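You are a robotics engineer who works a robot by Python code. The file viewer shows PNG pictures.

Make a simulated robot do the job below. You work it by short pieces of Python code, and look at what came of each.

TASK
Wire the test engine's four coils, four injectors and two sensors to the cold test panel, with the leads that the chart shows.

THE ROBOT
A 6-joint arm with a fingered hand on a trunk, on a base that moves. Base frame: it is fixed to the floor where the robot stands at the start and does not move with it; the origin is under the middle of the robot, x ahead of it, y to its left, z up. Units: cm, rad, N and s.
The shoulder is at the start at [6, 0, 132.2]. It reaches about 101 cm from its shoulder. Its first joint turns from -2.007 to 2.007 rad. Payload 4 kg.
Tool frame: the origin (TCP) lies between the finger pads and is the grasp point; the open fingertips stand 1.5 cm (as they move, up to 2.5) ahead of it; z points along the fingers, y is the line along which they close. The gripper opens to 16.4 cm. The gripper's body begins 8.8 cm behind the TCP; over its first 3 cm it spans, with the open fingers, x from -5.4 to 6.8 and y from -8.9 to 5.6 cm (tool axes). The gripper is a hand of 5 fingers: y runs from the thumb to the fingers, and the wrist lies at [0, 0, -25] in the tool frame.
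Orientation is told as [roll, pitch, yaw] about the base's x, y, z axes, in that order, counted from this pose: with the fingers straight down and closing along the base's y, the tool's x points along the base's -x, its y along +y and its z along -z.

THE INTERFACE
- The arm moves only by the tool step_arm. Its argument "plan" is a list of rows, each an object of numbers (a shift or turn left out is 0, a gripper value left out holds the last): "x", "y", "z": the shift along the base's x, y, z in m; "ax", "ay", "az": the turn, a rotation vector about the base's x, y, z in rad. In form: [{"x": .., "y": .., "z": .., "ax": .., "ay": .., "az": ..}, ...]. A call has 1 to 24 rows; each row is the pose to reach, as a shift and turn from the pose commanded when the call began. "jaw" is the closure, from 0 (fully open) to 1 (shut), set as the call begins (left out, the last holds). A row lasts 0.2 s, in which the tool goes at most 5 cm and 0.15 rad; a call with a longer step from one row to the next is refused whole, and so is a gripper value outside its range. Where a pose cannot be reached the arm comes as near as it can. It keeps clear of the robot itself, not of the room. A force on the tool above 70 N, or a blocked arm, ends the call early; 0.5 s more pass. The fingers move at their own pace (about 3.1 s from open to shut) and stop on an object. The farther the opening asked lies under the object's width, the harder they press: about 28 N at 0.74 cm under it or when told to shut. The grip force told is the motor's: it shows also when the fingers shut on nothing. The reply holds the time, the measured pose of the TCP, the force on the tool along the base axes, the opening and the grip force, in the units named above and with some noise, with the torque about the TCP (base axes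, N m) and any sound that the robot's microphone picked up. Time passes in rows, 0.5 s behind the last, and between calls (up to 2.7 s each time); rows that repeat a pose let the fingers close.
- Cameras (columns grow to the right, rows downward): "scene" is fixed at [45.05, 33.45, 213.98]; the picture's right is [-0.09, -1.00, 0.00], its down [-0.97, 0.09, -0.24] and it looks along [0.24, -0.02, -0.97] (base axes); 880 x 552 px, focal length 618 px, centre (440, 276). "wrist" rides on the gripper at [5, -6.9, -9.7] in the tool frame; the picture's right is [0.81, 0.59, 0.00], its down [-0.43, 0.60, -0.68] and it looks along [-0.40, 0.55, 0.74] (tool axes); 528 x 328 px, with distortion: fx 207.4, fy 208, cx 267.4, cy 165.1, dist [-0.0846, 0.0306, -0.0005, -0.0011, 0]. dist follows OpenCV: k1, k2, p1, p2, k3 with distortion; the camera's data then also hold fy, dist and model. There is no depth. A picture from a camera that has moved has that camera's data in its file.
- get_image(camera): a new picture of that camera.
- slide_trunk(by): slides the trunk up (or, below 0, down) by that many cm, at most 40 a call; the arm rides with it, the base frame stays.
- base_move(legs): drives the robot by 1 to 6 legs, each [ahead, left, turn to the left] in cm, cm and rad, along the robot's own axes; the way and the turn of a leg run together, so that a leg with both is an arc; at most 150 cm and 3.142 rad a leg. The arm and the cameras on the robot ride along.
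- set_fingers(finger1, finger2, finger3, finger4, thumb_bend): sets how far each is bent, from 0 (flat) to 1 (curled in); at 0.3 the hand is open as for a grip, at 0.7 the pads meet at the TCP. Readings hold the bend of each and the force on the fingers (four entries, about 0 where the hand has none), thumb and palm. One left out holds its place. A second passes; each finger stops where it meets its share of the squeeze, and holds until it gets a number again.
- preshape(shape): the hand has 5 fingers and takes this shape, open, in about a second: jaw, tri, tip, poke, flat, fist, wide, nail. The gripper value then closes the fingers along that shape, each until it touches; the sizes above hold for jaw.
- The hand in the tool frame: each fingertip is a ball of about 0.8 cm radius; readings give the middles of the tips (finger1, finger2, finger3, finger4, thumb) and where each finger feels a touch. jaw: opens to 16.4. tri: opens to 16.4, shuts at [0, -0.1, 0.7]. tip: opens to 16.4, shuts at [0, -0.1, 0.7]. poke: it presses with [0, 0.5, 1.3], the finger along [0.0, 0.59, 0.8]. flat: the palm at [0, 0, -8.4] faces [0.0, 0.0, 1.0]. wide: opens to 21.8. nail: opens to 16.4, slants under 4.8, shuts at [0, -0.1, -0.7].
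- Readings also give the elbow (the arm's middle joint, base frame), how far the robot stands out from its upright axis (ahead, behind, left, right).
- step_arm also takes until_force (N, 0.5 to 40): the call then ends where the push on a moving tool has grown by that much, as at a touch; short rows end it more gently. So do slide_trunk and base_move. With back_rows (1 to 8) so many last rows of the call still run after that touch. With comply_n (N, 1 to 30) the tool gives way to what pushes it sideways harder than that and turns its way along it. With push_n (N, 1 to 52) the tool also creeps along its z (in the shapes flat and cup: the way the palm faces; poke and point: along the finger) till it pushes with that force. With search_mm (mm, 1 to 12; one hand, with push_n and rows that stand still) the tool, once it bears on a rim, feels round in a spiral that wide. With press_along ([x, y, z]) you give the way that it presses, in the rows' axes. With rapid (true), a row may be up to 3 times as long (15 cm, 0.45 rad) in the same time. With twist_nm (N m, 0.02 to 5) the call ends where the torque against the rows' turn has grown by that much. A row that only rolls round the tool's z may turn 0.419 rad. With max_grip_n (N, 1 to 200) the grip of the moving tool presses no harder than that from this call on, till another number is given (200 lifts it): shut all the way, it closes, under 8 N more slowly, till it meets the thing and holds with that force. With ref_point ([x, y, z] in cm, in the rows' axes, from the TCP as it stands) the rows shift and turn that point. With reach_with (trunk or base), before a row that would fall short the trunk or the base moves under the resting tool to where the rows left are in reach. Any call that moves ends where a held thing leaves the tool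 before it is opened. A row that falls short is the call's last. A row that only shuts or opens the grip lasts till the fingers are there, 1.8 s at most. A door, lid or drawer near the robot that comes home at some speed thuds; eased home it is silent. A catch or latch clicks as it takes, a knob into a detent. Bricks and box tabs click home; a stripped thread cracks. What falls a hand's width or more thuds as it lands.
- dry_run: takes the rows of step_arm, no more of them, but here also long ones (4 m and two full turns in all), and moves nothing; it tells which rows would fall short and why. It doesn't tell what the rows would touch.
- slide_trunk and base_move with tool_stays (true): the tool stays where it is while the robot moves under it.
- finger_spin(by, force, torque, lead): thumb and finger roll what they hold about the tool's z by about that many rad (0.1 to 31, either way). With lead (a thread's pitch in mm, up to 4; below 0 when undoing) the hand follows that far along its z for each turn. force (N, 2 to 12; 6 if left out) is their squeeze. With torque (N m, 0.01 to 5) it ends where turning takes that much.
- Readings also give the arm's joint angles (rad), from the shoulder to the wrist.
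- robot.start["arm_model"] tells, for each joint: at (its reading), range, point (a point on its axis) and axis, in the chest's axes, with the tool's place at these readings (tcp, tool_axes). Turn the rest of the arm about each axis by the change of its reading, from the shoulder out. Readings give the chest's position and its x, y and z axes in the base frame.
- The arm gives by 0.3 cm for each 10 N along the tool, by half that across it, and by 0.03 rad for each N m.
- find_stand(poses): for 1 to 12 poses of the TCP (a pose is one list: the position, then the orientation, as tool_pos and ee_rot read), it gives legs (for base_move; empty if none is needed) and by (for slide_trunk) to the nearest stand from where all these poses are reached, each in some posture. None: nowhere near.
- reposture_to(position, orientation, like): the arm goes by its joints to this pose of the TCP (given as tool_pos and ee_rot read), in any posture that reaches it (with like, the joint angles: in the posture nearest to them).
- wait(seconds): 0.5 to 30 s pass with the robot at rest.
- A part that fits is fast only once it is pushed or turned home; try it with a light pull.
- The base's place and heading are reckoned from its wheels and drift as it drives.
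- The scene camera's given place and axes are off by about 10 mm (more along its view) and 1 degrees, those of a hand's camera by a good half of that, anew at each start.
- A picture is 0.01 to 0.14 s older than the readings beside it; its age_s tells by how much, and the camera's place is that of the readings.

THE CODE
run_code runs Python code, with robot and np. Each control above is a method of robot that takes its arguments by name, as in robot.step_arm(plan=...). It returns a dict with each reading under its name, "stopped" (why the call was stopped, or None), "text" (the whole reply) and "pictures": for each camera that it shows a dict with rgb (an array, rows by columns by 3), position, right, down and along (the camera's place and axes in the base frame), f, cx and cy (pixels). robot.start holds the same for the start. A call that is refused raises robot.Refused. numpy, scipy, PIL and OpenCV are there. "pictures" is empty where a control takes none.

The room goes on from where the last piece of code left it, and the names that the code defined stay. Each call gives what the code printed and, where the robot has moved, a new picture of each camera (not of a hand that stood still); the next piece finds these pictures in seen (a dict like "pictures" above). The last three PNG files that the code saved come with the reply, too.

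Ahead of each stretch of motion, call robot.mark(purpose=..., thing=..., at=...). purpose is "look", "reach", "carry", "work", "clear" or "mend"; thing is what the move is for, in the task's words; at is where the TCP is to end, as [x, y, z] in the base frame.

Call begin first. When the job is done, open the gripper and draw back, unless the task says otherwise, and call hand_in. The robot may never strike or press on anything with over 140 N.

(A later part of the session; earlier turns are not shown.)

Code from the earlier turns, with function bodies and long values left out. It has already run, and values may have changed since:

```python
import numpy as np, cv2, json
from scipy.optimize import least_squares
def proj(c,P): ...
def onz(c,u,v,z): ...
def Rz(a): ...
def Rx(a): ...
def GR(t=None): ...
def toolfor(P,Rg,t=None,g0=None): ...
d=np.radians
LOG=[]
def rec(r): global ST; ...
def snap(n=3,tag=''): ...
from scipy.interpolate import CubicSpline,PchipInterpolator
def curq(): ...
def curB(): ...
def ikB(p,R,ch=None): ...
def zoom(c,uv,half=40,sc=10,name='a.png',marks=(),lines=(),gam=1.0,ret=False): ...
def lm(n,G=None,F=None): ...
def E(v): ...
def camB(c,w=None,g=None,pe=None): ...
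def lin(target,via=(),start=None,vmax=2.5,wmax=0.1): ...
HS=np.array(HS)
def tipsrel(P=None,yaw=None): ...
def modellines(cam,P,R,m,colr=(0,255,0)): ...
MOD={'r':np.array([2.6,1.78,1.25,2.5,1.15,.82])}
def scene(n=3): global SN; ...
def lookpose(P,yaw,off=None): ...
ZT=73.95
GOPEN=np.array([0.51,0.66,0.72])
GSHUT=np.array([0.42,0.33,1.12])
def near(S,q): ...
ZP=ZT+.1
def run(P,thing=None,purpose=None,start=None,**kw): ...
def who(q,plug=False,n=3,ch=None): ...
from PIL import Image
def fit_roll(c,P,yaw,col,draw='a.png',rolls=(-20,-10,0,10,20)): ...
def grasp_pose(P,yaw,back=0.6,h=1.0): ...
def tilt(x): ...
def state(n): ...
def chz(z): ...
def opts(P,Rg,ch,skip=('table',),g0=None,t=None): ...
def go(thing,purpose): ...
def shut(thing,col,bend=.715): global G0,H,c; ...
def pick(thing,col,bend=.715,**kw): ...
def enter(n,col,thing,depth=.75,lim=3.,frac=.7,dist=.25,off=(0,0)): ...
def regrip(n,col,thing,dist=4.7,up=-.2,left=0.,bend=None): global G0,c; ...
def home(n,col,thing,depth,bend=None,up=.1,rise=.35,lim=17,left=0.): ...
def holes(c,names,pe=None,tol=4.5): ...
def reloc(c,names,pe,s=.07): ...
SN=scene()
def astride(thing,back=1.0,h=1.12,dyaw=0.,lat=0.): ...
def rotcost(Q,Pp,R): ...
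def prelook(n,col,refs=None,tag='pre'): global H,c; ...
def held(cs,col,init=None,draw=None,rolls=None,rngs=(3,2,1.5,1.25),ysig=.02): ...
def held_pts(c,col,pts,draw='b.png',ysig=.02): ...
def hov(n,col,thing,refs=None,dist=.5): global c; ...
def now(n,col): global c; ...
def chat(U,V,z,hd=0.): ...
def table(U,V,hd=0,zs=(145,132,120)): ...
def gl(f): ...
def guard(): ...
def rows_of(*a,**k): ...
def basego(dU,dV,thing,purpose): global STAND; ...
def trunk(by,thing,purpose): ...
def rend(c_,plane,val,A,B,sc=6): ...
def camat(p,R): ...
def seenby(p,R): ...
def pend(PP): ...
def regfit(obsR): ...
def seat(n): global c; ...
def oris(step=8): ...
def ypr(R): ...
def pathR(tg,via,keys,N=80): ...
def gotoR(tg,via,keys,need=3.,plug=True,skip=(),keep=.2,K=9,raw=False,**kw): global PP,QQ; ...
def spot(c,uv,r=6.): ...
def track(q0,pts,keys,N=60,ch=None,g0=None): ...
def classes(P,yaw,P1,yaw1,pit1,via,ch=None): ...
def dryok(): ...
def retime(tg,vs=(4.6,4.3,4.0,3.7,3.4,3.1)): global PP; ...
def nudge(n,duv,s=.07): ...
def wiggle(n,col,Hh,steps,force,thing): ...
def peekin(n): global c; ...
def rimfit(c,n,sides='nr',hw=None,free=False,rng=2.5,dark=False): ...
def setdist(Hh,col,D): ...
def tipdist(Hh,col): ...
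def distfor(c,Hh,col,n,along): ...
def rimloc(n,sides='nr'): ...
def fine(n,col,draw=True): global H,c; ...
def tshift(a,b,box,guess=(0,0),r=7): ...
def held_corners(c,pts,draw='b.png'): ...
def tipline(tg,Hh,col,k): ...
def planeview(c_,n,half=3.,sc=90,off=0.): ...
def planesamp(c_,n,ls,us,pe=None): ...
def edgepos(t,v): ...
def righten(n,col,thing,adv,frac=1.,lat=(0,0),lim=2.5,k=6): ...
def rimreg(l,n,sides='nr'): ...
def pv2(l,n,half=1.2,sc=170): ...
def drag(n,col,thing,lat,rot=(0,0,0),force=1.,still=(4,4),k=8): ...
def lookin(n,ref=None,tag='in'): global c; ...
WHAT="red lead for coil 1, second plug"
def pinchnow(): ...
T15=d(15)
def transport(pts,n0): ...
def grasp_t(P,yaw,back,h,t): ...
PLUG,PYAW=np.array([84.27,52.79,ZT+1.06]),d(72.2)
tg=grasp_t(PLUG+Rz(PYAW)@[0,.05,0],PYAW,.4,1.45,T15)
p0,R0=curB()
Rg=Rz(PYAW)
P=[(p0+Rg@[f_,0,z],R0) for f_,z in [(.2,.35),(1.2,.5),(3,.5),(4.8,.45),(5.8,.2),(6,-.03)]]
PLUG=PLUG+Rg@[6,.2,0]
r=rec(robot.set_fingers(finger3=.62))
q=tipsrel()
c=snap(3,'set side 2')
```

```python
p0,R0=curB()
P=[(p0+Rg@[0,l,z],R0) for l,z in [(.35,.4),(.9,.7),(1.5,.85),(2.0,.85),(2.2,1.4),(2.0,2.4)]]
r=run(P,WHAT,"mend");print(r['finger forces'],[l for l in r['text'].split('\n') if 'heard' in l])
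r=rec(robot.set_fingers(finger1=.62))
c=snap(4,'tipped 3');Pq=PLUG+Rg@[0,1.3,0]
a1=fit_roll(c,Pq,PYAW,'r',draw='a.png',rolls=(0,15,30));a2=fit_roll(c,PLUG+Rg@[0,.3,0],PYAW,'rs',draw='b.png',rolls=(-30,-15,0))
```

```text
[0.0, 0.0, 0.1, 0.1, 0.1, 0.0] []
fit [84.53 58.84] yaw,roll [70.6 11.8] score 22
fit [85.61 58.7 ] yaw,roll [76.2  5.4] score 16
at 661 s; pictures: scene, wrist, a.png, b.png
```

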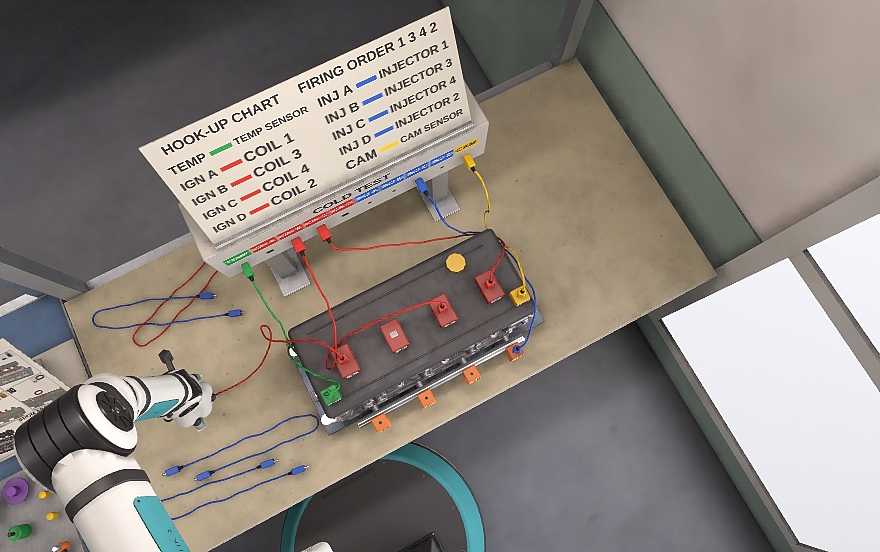

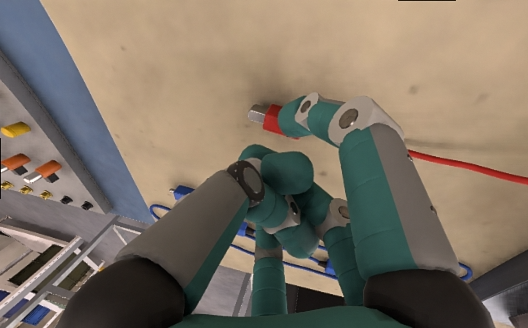

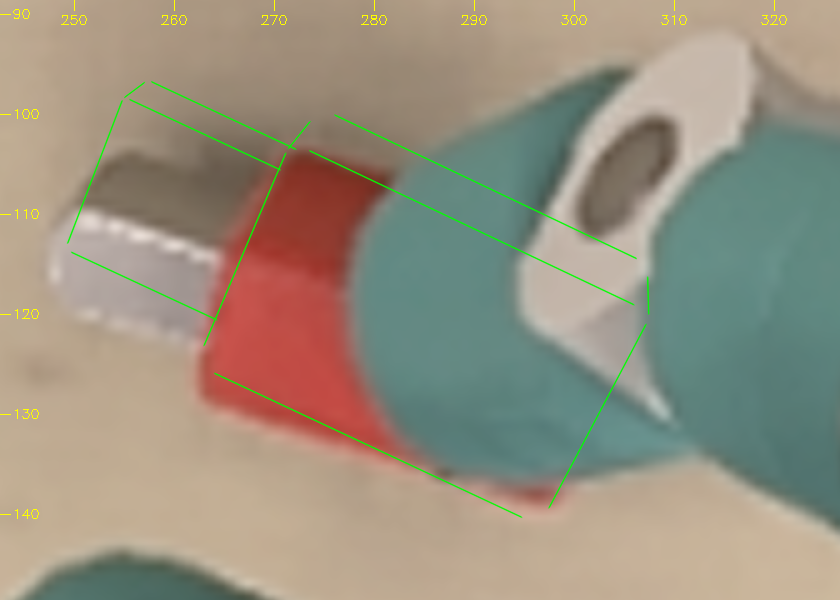

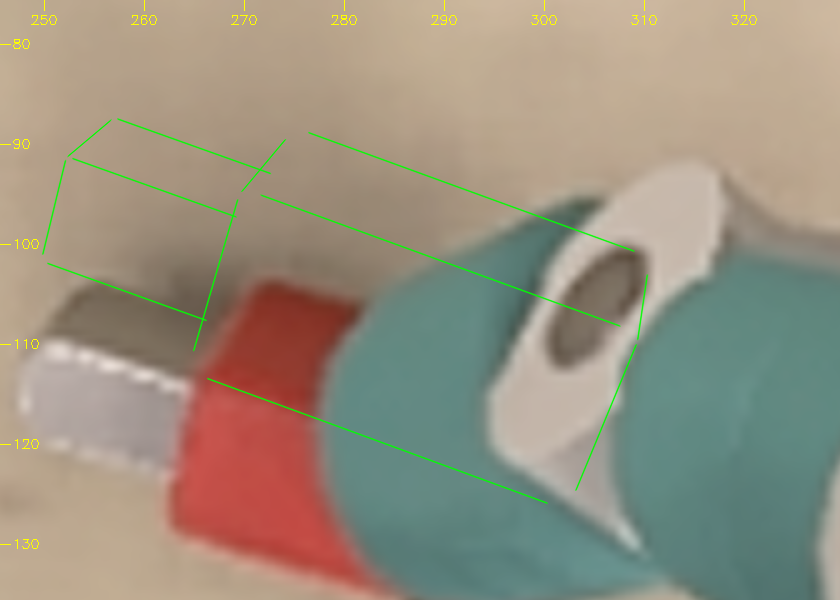

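```python
def plugguess(c,tip,junc,h):
    cam=camB(c);a=onz(cam,*tip,ZT+h);b=onz(cam,*junc,ZT+h);yw=np.arctan2(*(a-b)[1::-1]);return b-Rz(yw)@[1.385,0,0],yw
P_,y_=plugguess(c,(248.5,114.5),(263.7,118.3),1.5);a2=fit_roll(c,P_,y_,'rs',draw='a.png',rolls=(-10,0,10));print(((a2[0]-PLUG)@Rg).round(2));tipsrel(a2[0],a2[1])
l=LOG[-2];P_,y_=plugguess(l,(229,145),(244.5,149),1.5);a3=fit_roll(l,P_,y_,'rs',draw='b.png',rolls=(-30,-20,-10));print(((a3[0]-PLUG)@Rg).round(2))
scene(4);zoom(SN,(262,362),(65,50),8,'c.png')
```

```text
fit [84.48 58.88] yaw,roll [79.6  0.3] score 53
[-0.14  1.47 -0.05]
tips f1,f3 (fwd,left,above table) [[-0.48, -1.57, 3.86], [0.03, 2.9, 3.93]]
fit [85.24 58.97] yaw,roll [75.6 -9.9] score 36
[0.18 0.76 0.03]
at 661 s; pictures: a.png, b.png, c.png
```

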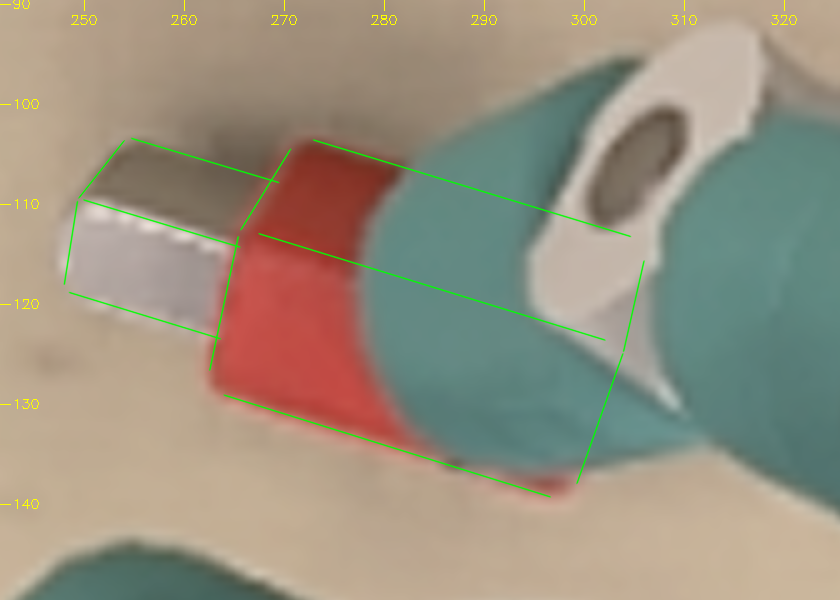

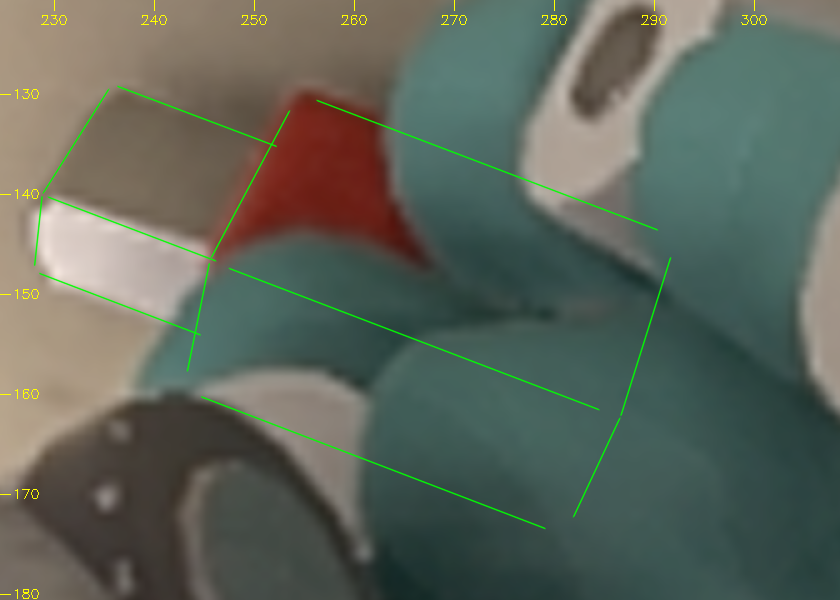

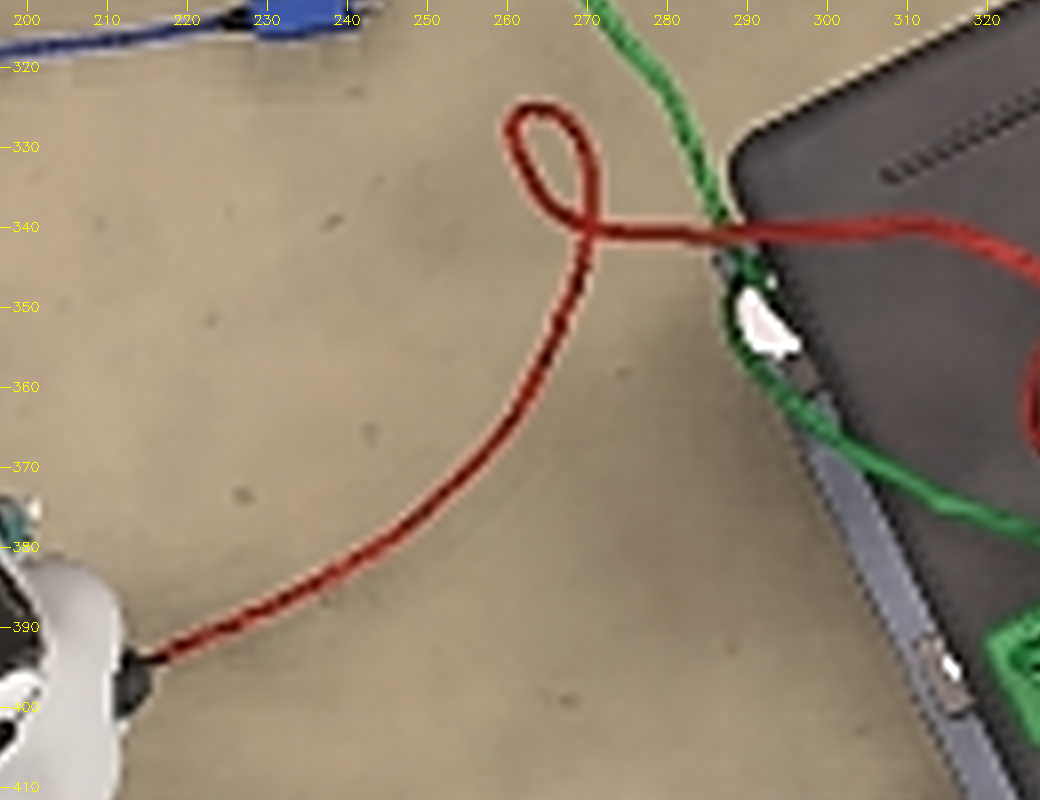

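```python
PLUG,PYAW=a2[0],a2[1]
for k in (1,2,0):
    D={}
    for l in LOG:
        st=l['st']
        if 'bend' in st and st['finger forces'][k]<.4 and st['shape']==ST['shape']: D.setdefault(st['bend'][k],[]).append(st['fingertips'][k])
    print('finger',k+1)
    for b in sorted(D): v=np.mean(D[b],0);print(b,len(D[b]),v.round(2),((v-GOPEN)@GR()).round(2))
print(ST['shape'],GOPEN,GSHUT)
```

```text
finger 2
0.6 1 [1.6  2.22 0.62] [-1.58  0.04 -1.07]
0.78 4 [-0.35 -0.2  -0.6 ] [0.16 0.19 1.78]
0.8 5 [-0.36 -0.49 -1.01] [0.11 0.03 2.25]
0.81 188 [-0.55 -0.78 -1.04] [0.37 0.01 2.49]
0.82 15 [-0.42 -0.84 -1.29] [ 0.2  -0.13  2.67]
0.9 4 [-0.97 -1.44 -2.72] [-0.02 -0.04  4.29]
0.91 1 [-0.97 -1.46 -3.01] [-0.18 -0.05  4.53]
0.93 2 [-1.1  -1.42 -3.3 ] [-0.32  0.07  4.79]
finger 3
0.49 1 [-2.77  3.72  1.52] [ 0.04  4.45 -0.97]
0.56 1 [-1.51  2.13  1.65] [ 0.56  2.5  -0.74]
0.58 1 [-1.45  1.75  1.52] [ 0.7   2.23 -0.48]
0.6 8 [-1.65  2.38  0.73] [-0.09  2.76 -0.08]
0.61 13 [-1.54  2.1   0.71] [0.03 2.5  0.03]
0.62 19 [-1.39  1.98  0.69] [0.02 2.32 0.06]
0.63 15 [-1.29  1.81  0.67] [0.07 2.14 0.12]
0.64 1 [-1.17  1.69  0.67] [0.09 1.96 0.13]
0.66 1 [-0.98  1.28  0.61] [0.23 1.57 0.31]
0.69 1 [-0.6   0.79  0.7 ] [0.43 0.97 0.35]
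0.71 6 [-0.47  0.57  0.61] [0.45 0.74 0.48]
finger 1
0.59 1 [ 2.66 -0.91  0.95] [ 0.14 -2.66 -0.18]
0.6 1 [ 2.69 -0.89  0.68] [-0.05 -2.67  0.02]
0.61 11 [ 2.52 -0.82  0.69] [-0.   -2.5   0.03]
0.62 15 [ 2.29 -0.76  0.67] [ 0.05 -2.27  0.1 ]
0.63 19 [ 2.11 -0.69  0.69] [ 0.1  -2.09  0.11]
0.64 1 [ 1.88 -0.56  0.65] [ 0.1  -1.83  0.17]
0.66 4 [ 1.24 -0.5   0.85] [ 0.49 -1.27  0.2 ]
0.69 1 [ 0.92 -0.34  0.74] [ 0.47 -0.92  0.33]
0.7 1 [ 0.83 -0.3   0.57] [ 0.38 -0.82  0.47]
0.71 6 [ 0.52 -0.19  0.5 ] [ 0.41 -0.51  0.58]
0.73 2 [ 0.16 -0.09  0.24] [ 0.36 -0.16  0.88]
1.0 12 [-2.11  0.69 -5.21] [-2.36  2.14  5.65]
fingers [0.51 0.66 0.72] [0.42 0.33 1.12]
at 661 s; pictures: none, as the robot has not moved
```

```python
print(np.c_[np.arange(len(HS)),((HS[:,:3]-GOPEN)@GR()).round(1),HS[:,3]][:18])
ims=[]
for i,l in enumerate(LOG):
    if l['st']['bend'][1] in(.6,.78): print(i,l['tag'],l['st']['bend'])
sel=[i for i,l in enumerate(LOG) if l['st']['bend'][1] in(.6,.78)][:3]+[len(LOG)-1]
Image.fromarray(np.vstack([np.hstack([zoom(LOG[i],(295,170),(100,85),3,None,gam=.7,ret=True) for i in sel[k:k+2]]) for k in(0,2)])).save('a.png')
```

```text
[[ 0.    0.1  -2.3   0.1   1.  ]
 [ 1.   -1.5  -3.7   1.3   0.9 ]
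 [ 2.   -3.7  -5.4   3.4   1.1 ]
 [ 3.   -4.9  -4.7   5.3   1.1 ]
 [ 4.    0.1   2.3   0.1   1.  ]
 [ 5.   -1.5   3.7   1.3   0.9 ]
 [ 6.   -3.7   5.4   3.4   1.1 ]
 [ 7.   -4.9   4.8   5.3   1.1 ]
 [ 8.   -0.5  -1.7   5.9   1.1 ]
 [ 9.   -1.4  -2.1   8.    1.1 ]
 [10.    0.2   0.    2.2   0.8 ]
 [11.   -1.8   0.    1.4   0.9 ]
 [12.   -5.3   0.    2.    1.05]
 [13.   -7.    0.    3.7   1.1 ]
 [14.   -1.    0.3   3.2   0.9 ]
 [15.   -0.2   2.    6.    1.05]
 [16.   -1.2   2.3   8.1   1.1 ]
 [17.   -3.8  -2.1  11.3   2.2 ]]
0 start [1.0, 0.78, 0.6, 0.87, 0.61]
1 above R1 [1.0, 0.78, 0.6, 0.87, 0.61]
2 way [1.0, 0.78, 0.6, 0.87, 0.61]
3 look R1a [1.0, 0.78, 0.6, 0.87, 0.61]
13 thumb in [0.6, 0.6, 0.6, 0.6, 1.0]
at 661 s; pictures: a.png
```

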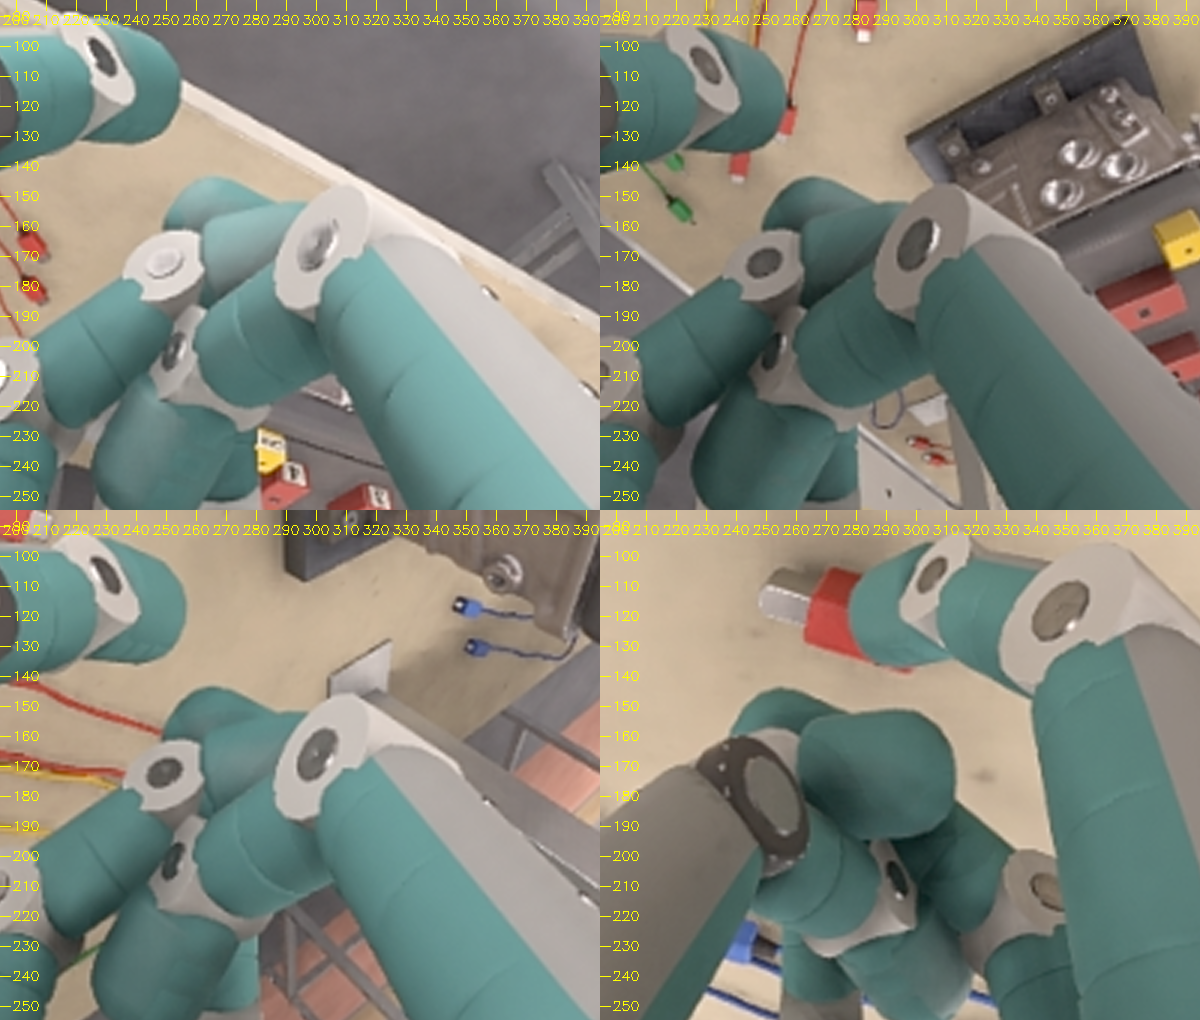

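```python
from scipy.optimize import minimize
def rodsolve(X0,A,tA,B,tB,Lc,ell,boxes,caps=(),obs=None,wobs=0.,it=1500):
    N=len(X0)-1;l=Lc/N;w=1/ell**3
    def f(x):
        X=np.vstack([A,x.reshape(-1,3),B]);D=np.diff(X,axis=0);n=np.linalg.norm(D,axis=1);T=D/n[:,None];Tx=np.vstack([tA,T,tB]);dT=np.diff(Tx,axis=0);k=np.r_[2,np.ones(N-1),2]/l
        e=.5*(k*(dT**2).sum(1)).sum();gT=k[:-1,None]*dT[:-1]-k[1:,None]*dT[1:];gD=(gT-T*(gT*T).sum(1)[:,None])/n[:,None]
        e+=.5*4*((n-l)**2).sum();gD+=4*(n-l)[:,None]*T;G=np.zeros_like(X);G[1:]+=gD;G[:-1]-=gD;e+=w*l*X[:,2].sum();G[:,2]+=w*l
        pen=np.minimum(X[:,2]-ZT-.2,0);e+=.5*1*(pen**2).sum();G[:,2]+=pen
        for lo,hi,r_ in boxes:
            Q=np.clip(X,np.array(lo)+r_,np.array(hi)-r_);v=X-Q;dd=np.linalg.norm(v,axis=1)+1e-9;pen=np.minimum(dd-r_-.3,0);e+=.25*(pen**2).sum();G+=.5*(pen/dd)[:,None]*v
        for a,b,r_ in caps:
            u=np.clip((X-a)@(b-a)/((b-a)@(b-a)),0,1);v=X-a-u[:,None]*(b-a);dd=np.linalg.norm(v,axis=1)+1e-9;pen=np.minimum(dd-r_,0);e+=.1*(pen**2).sum();G+=.2*(pen/dd)[:,None]*v
        if obs is not None:
            o,Dv=obs;v=X-o;v=v-Dv*(v*Dv).sum(1)[:,None];e+=.5*wobs*(v**2).sum();G+=wobs*v
        return e,G[1:-1].ravel()
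    o=minimize(f,X0[1:-1].ravel(),jac=True,method='L-BFGS-B',options=dict(maxiter=it,maxfun=3*it,ftol=1e-12,gtol=1e-7,maxcor=30));return np.vstack([A,o.x.reshape(-1,3),B]),o.fun
def resamp(P_,N):
    P_=np.array(P_,float);L=np.r_[0,np.cumsum(np.linalg.norm(np.diff(P_,axis=0),axis=1))];return PchipInterpolator(L,P_)(np.linspace(0,L[-1],N+1))
def holo(X,tA,tB,n0,yaw):
    T=np.diff(X,axis=0);T=np.vstack([tA,T/np.linalg.norm(T,axis=1)[:,None],tB]);n=np.array(n0,float)
    for a,b in zip(T,T[1:]):
        ax=np.cross(a,b);s=np.linalg.norm(ax)
        if s>1e-9: n=E(ax/s*np.arctan2(s,a@b))@n
    v=Rz(yaw).T@n;return np.degrees(np.arctan2(-v[1],v[2]))
ENG=[([66,-15.5,60],[85.5,32,93.9],1.2)]
tr3=[(342,358,101),(338,353,103),(330,348,103.5),(320,342,102.5),(311,339.5,101),(298,340.5,98),(285,341,94.5),(272,340,88),(264,336,85),(260.5,328,83),(264,324.5,81.5),(269,328,80.5),(270.7,338,79.5),(267,351,78.5),(260,365,77.5),(247,378,76.3),(230,388,75.3),(217,394,74.9)]
A_=lm('c1')+[0,0,4.05];tA=np.array([0,0,1.]);endB=lambda P_,yw:(np.array([P_[0],P_[1],ZT+.9])-2.7*Rz(yw)[:,0],Rz(yw)[:,0])
B_,tB=endB(PLUG,PYAW);X0=resamp([A_]+[onz(SN,*t) for t in tr3[1:-1]]+[B_],45);print(np.linalg.norm(np.diff(X0,axis=0),axis=1).sum())
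ims=[];SOL={}
for ell in (4,5.5,7,9):
    X,e=rodsolve(X0,A_,tA,B_,tB,56.8,ell,ENG);SOL[ell]=X;print(ell,round(e,3),'relaxed',holo(X,tA,tB,[-1,0,0],PYAW).round(0),X[::5,2].round(0))
    uv=proj(SN,X);ims.append(zoom(SN,(275,360),(80,55),4,None,ret=True,lines=[(a,b,(0,255,255)) for a,b in zip(uv,uv[1:])]))
Image.fromarray(np.vstack([np.hstack(ims[:2]),np.hstack(ims[2:])])).save('a.png')
```

```text
60.09350006485487
4 76.037 relaxed -160.0 [100.  98.  92.  86.  79.  74.  74.  74.  74.  75.]
5.5 29.871 relaxed -156.0 [100.  99.  94.  87.  81.  76.  74.  74.  74.  75.]
7 14.844 relaxed -161.0 [100. 101.  95.  89.  83.  77.  74.  74.  74.  75.]
9 7.271 relaxed -26.0 [100. 103.  98.  92.  86.  80.  75.  74.  74.  75.]
at 661 s; pictures: a.png
```

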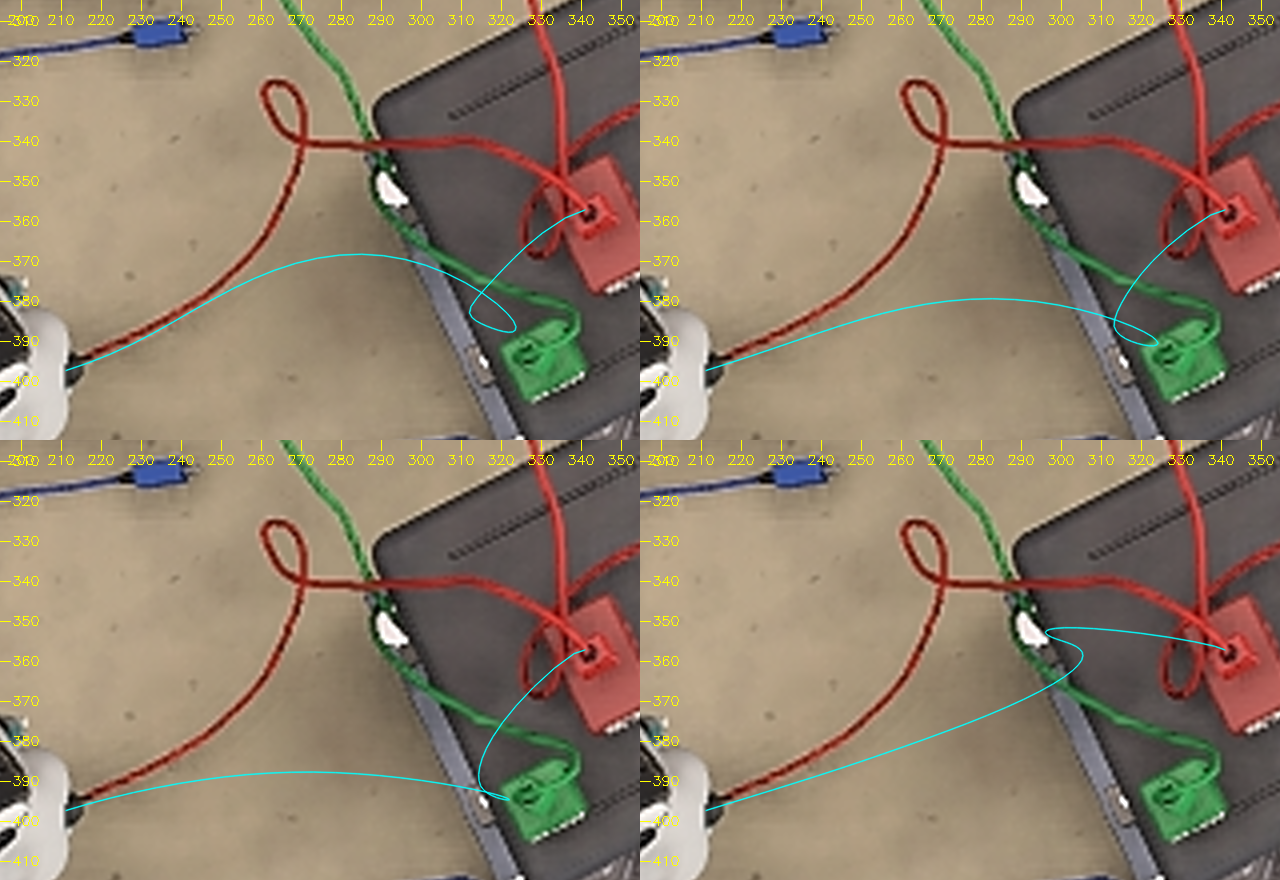

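```python
def rodfit(S_,tr,A,tA,B,tB,Lc,ell,boxes,N=45,wobs=.02,rounds=7):
    P3=[A]+[onz(S_,*t) for t in tr]+[B];C3_=resamp(P3,400);C2=proj(S_,C3_);X=resamp(P3,N);idx=np.linspace(0,400,N+1).round().astype(int);o=S_['position']
    for k in range(rounds):
        Dv=C3_[idx]-o;Dv/=np.linalg.norm(Dv,axis=1)[:,None]
        X,e=rodsolve(X,A,tA,B,tB,Lc,ell,boxes,obs=(o,Dv),wobs=wobs,it=300);uv=proj(S_,X)
        for i in range(N+1):
            lo,hi=max(0,idx[i]-10),min(400,idx[i]+10);idx[i]=lo+np.argmin(np.linalg.norm(C2[lo:hi+1]-uv[i],axis=1))
        idx=np.maximum.accumulate(idx)
    return X,np.linalg.norm(C2[idx]-uv,axis=1).mean()
ims=[]
for ell,Lc in ((4,56.8),(6,56.8),(8,56.8),(6,58.5)):
    X,e=rodfit(SN,tr3[1:-1],A_,tA,B_,tB,Lc,ell,ENG,wobs=.1,rounds=12);SOL[ell]=X;print(ell,round(e,2),'relaxed',holo(X,tA,tB,[-1,0,0],PYAW).round(0),X[::3,2].round(0))
    uv=proj(SN,X);ims.append(zoom(SN,(275,360),(80,55),4,None,ret=True,lines=[(a,b,(0,255,255)) for a,b in zip(uv,uv[1:])]))
Image.fromarray(np.vstack([np.hstack(ims[:2]),np.hstack(ims[2:])])).save('a.png')
```

```text
4 0.63 relaxed 98.0 [100. 101.  98.  95.  93.  89.  86.  83.  80.  77.  74.  74.  74.  74.  74.  75.]
6 0.44 relaxed 77.0 [100. 102. 100.  97.  94.  91.  89.  86.  83.  79.  76.  74.  74.  74.  75.  75.]
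8 0.42 relaxed 61.0 [100. 103. 102.  99.  96.  93.  90.  88.  84.  80.  77.  75.  74.  74.  75.  75.]
6 0.47 relaxed 96.0 [100. 102. 100.  97.  94.  91.  88.  85.  82.  79.  75.  74.  74.  74.  75.  75.]
at 661 s; pictures: a.png
```

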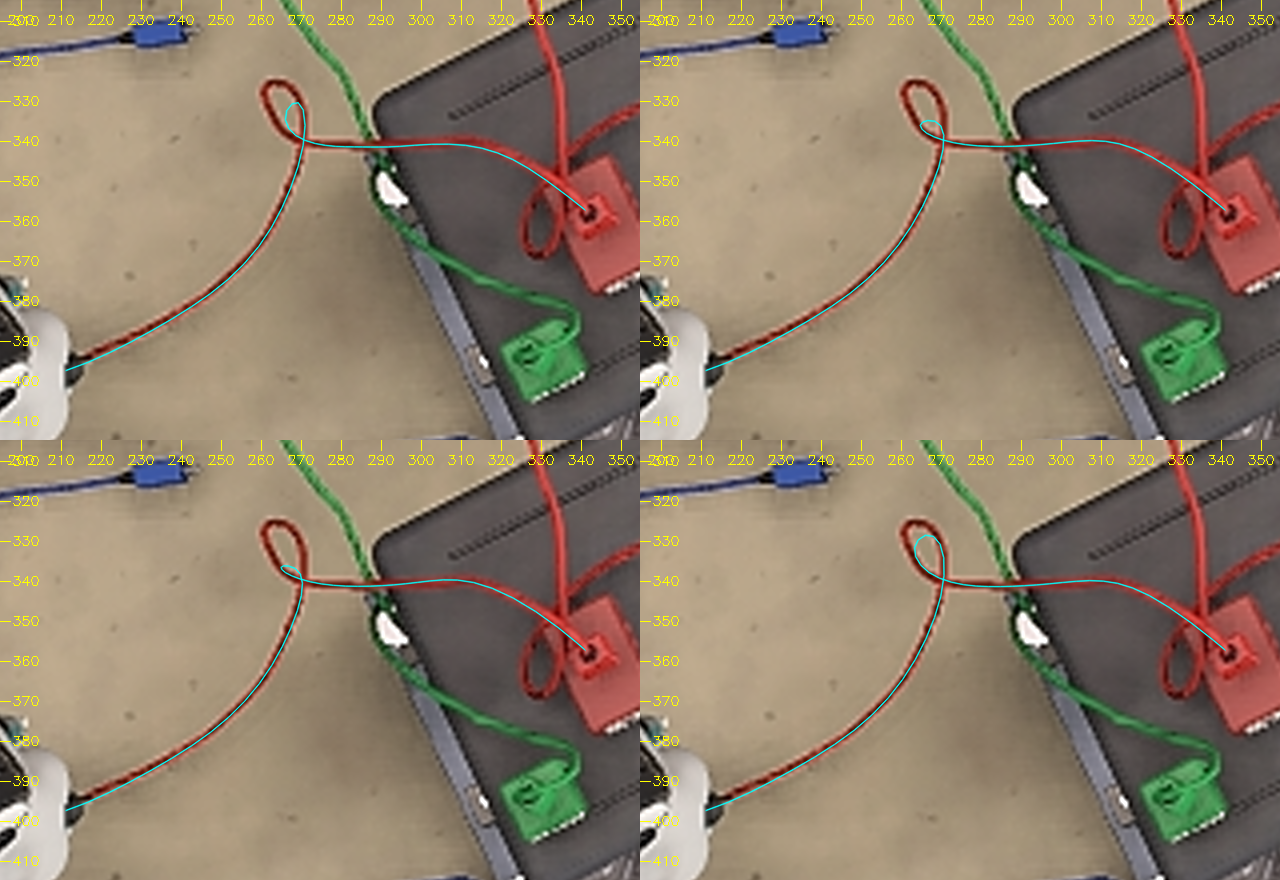

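```python
tr2=[(338,353,103),(330,347,103.5),(320,341,102.5),(311,338.5,101),(298,338,98),(283,337,94.5),(272,333,89),(267,326,86),(264.5,317,83),(268,312,81),(275,312.5,79),(280,319,77),(282,330,75.5),(282.3,345,74.5),(280,356,74.3),(272,368,74.3),(260,377,74.3),(243,383.5,74.6)]
tr1=[(338,353,103),(330,348.5,103.5),(320,341.5,102.5),(311,337,101),(298,336,98),(285,332,94.5),(279,327,91),(270,322,87),(265,312,84),(263,302,82),(266,295,80),(273,293,79),(281,297,77),(285,308,75),(289,325,74.3),(290,335,74.2),(287,343,74.2),(278,354,74.2),(268,364,74.4)]
cases=[(tr1,[83.5,47.23],96.8),(tr2,[84.27,52.79],72.2),(tr3[1:-1],PLUG,np.degrees(PYAW))];ims=[]
for Lc in (59.,61.):
  for k,(t_,P_,yw) in enumerate(cases):
    B2,tB2=endB(P_,d(yw));X,e=rodfit(SN,t_,A_,tA,B2,tB2,Lc,6.,ENG,wobs=.3,rounds=8);SOL[(Lc,k)]=X;print(Lc,k,round(e,2),'len %.1f'%np.linalg.norm(np.diff(X,axis=0),axis=1).sum(),'relaxed',(holo(X,tA,tB2,[-1,0,0],d(yw))%360-360).round(0),X[::3,2].round(0))
    uv=proj(SN,X);ims.append(zoom(SN,(275,345),(70,62),3,None,ret=True,marks=[t[:2] for t in t_],lines=[(a,b,(0,255,255)) for a,b in zip(uv,uv[1:])]))
Image.fromarray(np.vstack([np.hstack(ims[:3]),np.hstack(ims[3:])])).save('a.png')
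```

```text
59.0 0 0.42 len 60.6 relaxed -185.0 [100. 102.  99.  97.  94.  91.  88.  85.  83.  81.  78.  75.  74.  74.  75.  75.]
59.0 1 0.31 len 60.1 relaxed -212.0 [100. 102.  99.  97.  94.  91.  88.  85.  82.  79.  76.  74.  74.  74.  75.  75.]
59.0 2 0.3 len 59.4 relaxed -247.0 [100. 102.  99.  97.  94.  91.  87.  85.  82.  78.  75.  74.  74.  74.  75.  75.]
61.0 0 0.38 len 62.1 relaxed -177.0 [100. 102.  99.  97.  94.  91.  88.  85.  82.  80.  77.  75.  74.  74.  75.  75.]
61.0 1 0.25 len 61.5 relaxed -205.0 [100. 102.  99.  96.  94.  91.  87.  84.  82.  78.  75.  74.  74.  74.  75.  75.]
61.0 2 0.24 len 60.7 relaxed -240.0 [100. 102. 100.  97.  94.  90.  87.  84.  81.  78.  75.  74.  74.  74.  75.  75.]
at 661 s; pictures: a.png
```

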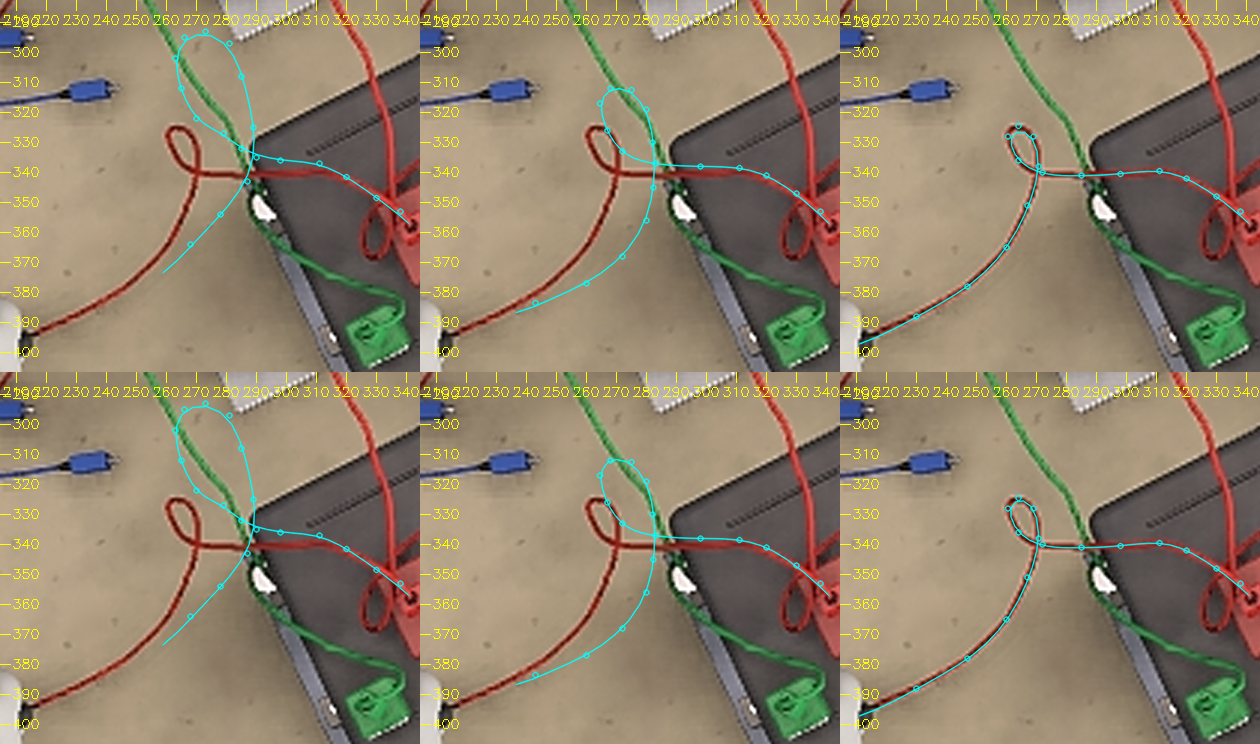

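```python
G0=GOPEN.copy();Rg=Rz(PYAW)
tg=grasp_pose(PLUG+Rg@[0,-.45,0],PYAW,back=.15,h=1.45)
P=lin(tg,via=[tg[0]+[0,0,1.7]],vmax=1.4,wmax=.1);q=curq()
for p_ in P: q=near(ikB(*p_),q)
print(q.round(2),who(q,n=3),len(P))
r=run(P,WHAT,"mend");q=tipsrel();print(ST['finger forces'])
if max(ST['finger forces'][:4])<.35:
    p0,R0=curB();l0=-(q[1,1]-1.55);z0=1.45-q[1,2]
    P=[(p0+Rg@[0,l0-l,z0+z],R0) for l,z in [(0,.05),(.38,.5),(.89,.9),(1.49,1.1),(2.1,1.15),(2.4,1.4)]]
    r=run(P,WHAT,"mend");print(r['finger forces'])
c=snap(4,'tipped 4');zoom(c,(262,134),(44,32),11,'a.png',gam=.7)
```

```text
[0.03 1.72 1.27 1.55 0.64 0.86] [(0.4, 'table', 4), (5.8, 'C1', 26), (6.5, 'G', 26)] 6
tips f1,f3 (fwd,left,above table) [[-0.13, -2.69, 1.44], [-0.1, 1.81, 1.49]]
[0.1, 0.0, 0.0, 0.1, 0.1, 0.1]
[0.1, 0.1, 0.1, 0.1, 0.0, 0.0]
at 665 s; pictures: scene, wrist, a.png
```

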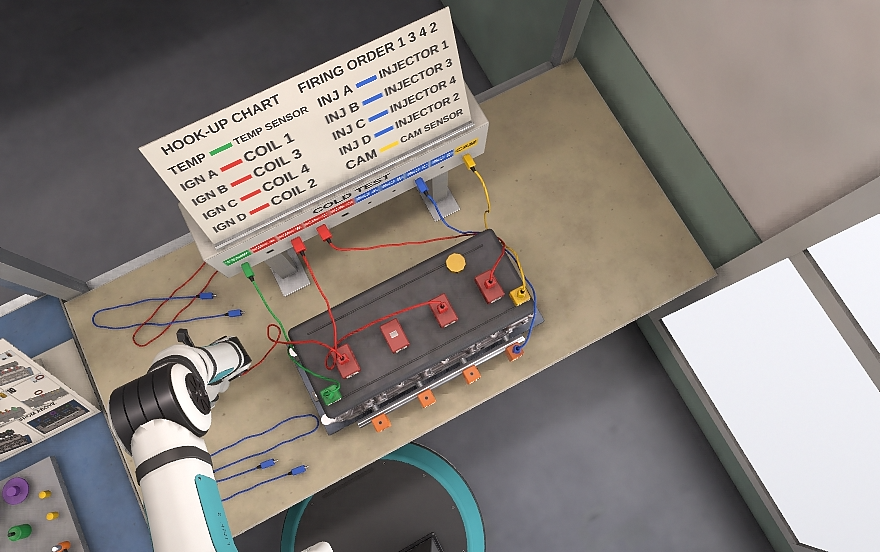

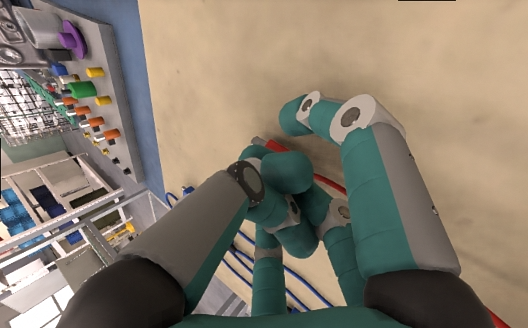

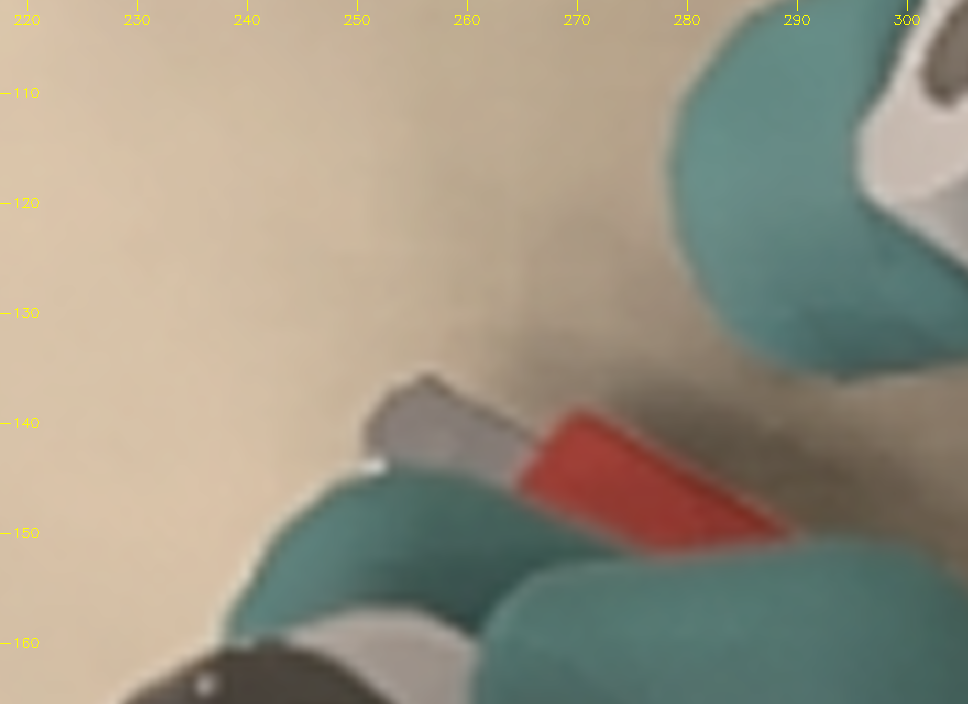

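```python
cam=camB(c);ax=None
def cornerfit(c,pts,col,x0):
    cam=camB(c);m=MOD[col];L,W,Hh=m[0]/2-.03,m[1]/2-.03,m[2]/2-.03;w,h=m[4]/2,m[5]/2
    X={'T1':[m[3],-w,h],'T2':[m[3],w,h],'T3':[m[3],-w,-h],'A':[L,-W,-Hh],'B':[L,-W,Hh],'C':[L,W,Hh]};Xs=np.array([X[k] for k in pts if k in X]);Y=np.array([v for k,v in pts.items() if k in X],float)
    PRx=lambda x:(np.array([x[0],x[1],ZP+m[2]/2*abs(np.cos(x[3]))+(m[1]/2-.1)*abs(np.sin(x[3]))]),Rz(x[2])@Rx(x[3]))
    def f(x):
        P_,R_=PRx(x);r_=(proj(cam,P_+Xs@R_.T)-Y).ravel()
        for k,v in pts.items():
            if k[0]=='e':
                a,b=proj(cam,P_+np.array([X[k[1]],np.array(X[k[1]])*[-1,1,1]])@R_.T);t=(b-a)/np.linalg.norm(b-a);r_=np.r_[r_,(np.array(v)-a)@[-t[1],t[0]]]
        return r_
    o=least_squares(f,x0);print(col,o.x[:2].round(2),np.degrees(o.x[2:]).round(0),o.fun.round(1));return PRx(o.x),o.x
x0=np.r_[(PLUG+Rg@[0,-1.6,0])[:2],PYAW,d(35)]
(Pa,Ra),xa=cornerfit(c,{'T1':(256.5,135.7),'T2':(250.5,143.5),'B':(270.3,138.3),'eB':(289,149.5)},'rs',x0);tipsrel(Pa,xa[2])
(Pb,Rb),xb=cornerfit(c,{'T3':(256.5,135.7),'T1':(250.5,143.5),'A':(270.3,138.3),'eA':(289,149.5)},'r',x0*[1,1,1,0]);tipsrel(Pb,xb[2])
print(((Pa-PLUG)@Rg).round(2),((Pb-PLUG)@Rg).round(2))
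Image.fromarray(np.hstack([zoom(c,(268,146),(26,20),12,None,gam=.7,ret=True,lines=modellines(cam,P_,R_,MOD[k])) for P_,R_,k in((Pa,Ra,'rs'),(Pb,Rb,'r'))])).save('a.png')
```

```text
rs [85.98 58.56] [86. 47.] [-0.3 -0.2 -0.1  0.1  0.2  0.3  0.2]
tips f1,f3 (fwd,left,above table) [[-0.49, -3.87, 2.74], [0.07, 0.6, 2.79]]
r [85.99 58.56] [ 86. -43.] [-0.3 -0.3 -0.   0.1  0.2  0.3  0.2]
tips f1,f3 (fwd,left,above table) [[-0.49, -3.86, 2.74], [0.08, 0.61, 2.79]]
[-0.04 -1.54  0.14] [-0.05 -1.55  0.14]
at 665 s; pictures: a.png
```

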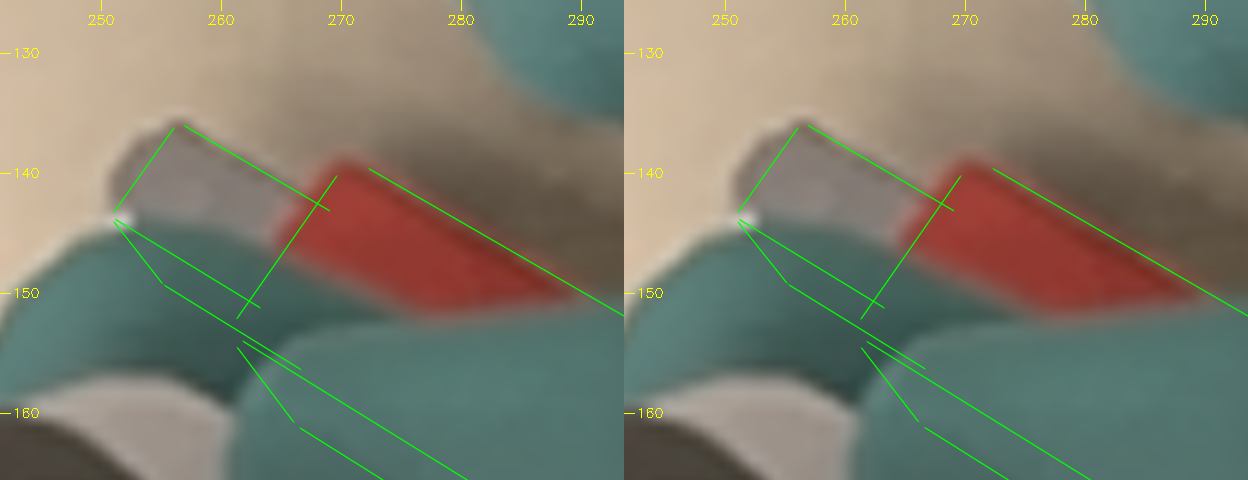

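```python
PLUG,PYAW=Pa,xa[2];Rg=Rz(PYAW);p0,R0=curB()
P=[(p0+Rg@[0,l,z],R0) for l,z in [(-.4,-.1),(-.8,-.22),(-1.15,-.38),(-1.4,-.52),(-1.45,-.62),(-1.45,-.7)]]
r=run(P,WHAT,"mend",until_force=2.);print(r['finger forces'],r['wrist_force']);tipsrel()
c=snap(4,'pressed');zoom(c,(262,144),(44,32),11,'a.png',gam=.7)
```

```text
!! stopped stopped in row 6: the force on the tool changed by as much as was asked; the commanded pose now lies on the row's line, as far along as the tool got err 0.45
[0.1, 0.0, 5.2, 0.0, 0.0, 0.0] [-0.7, -1.0, 3.9]
tips f1,f3 (fwd,left,above table) [[-0.67, -5.24, 2.44], [-0.16, -0.73, 2.43]]
at 666 s; pictures: scene, wrist, a.png
```

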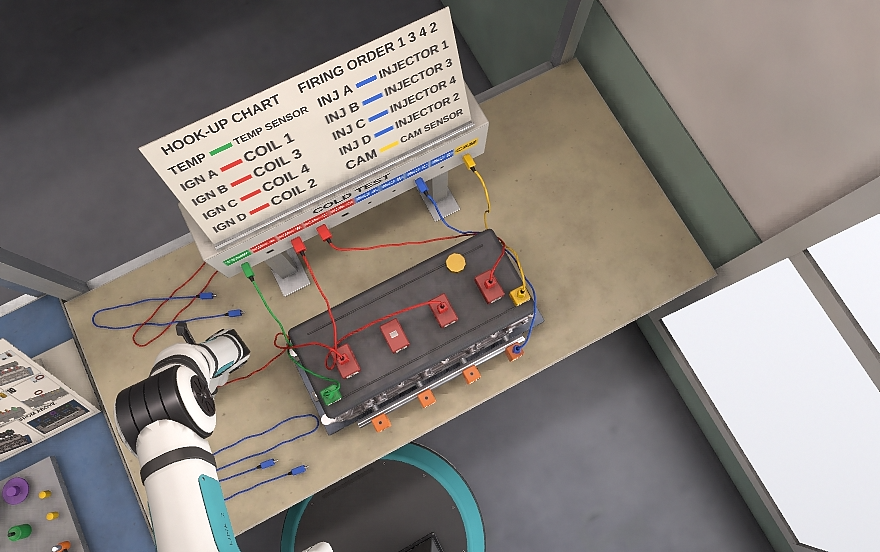

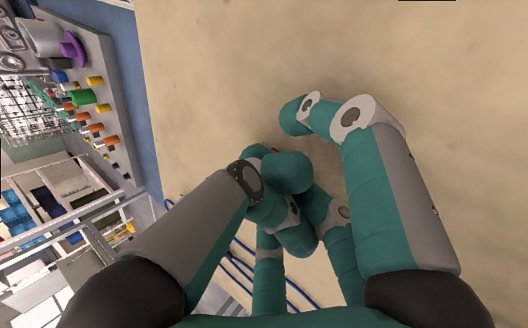

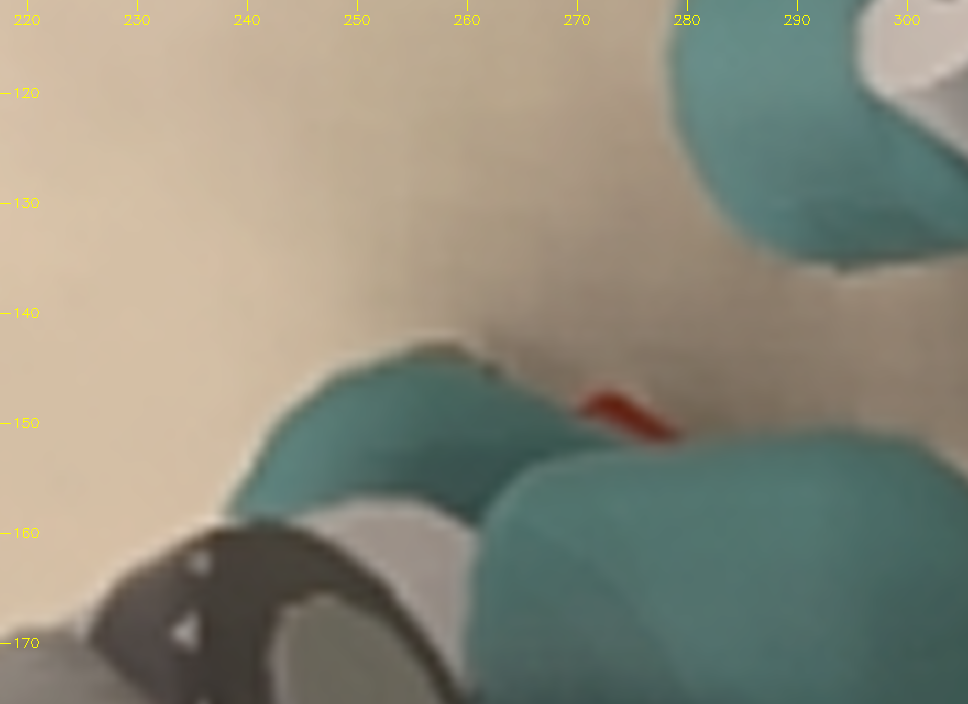

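```python
PLUG=PLUG+Rg@[0,-.75,0];PLUG[2]=ZT+.7;p0,R0=curB()
tg=toolfor(*lookpose(PLUG,PYAW,(-1.9,0,2.9)))
r=run(lin(tg,via=[p0+[0,0,1.1]],vmax=1.2),WHAT,"reach")
c=snap(4,'look flat');a1=fit_roll(c,PLUG,PYAW,'r',draw='a.png',rolls=(-15,0));a2=fit_roll(c,PLUG+Rg@[0,1.6,0],PYAW,'rs',draw='b.png',rolls=(0,15))
```

```text
fit [86.42 58.44] yaw,roll [75.6 -0.4] score 64
fit [85.24 58.9 ] yaw,roll [78.3  4.4] score 22
at 668 s; pictures: scene, wrist, a.png, b.png
```

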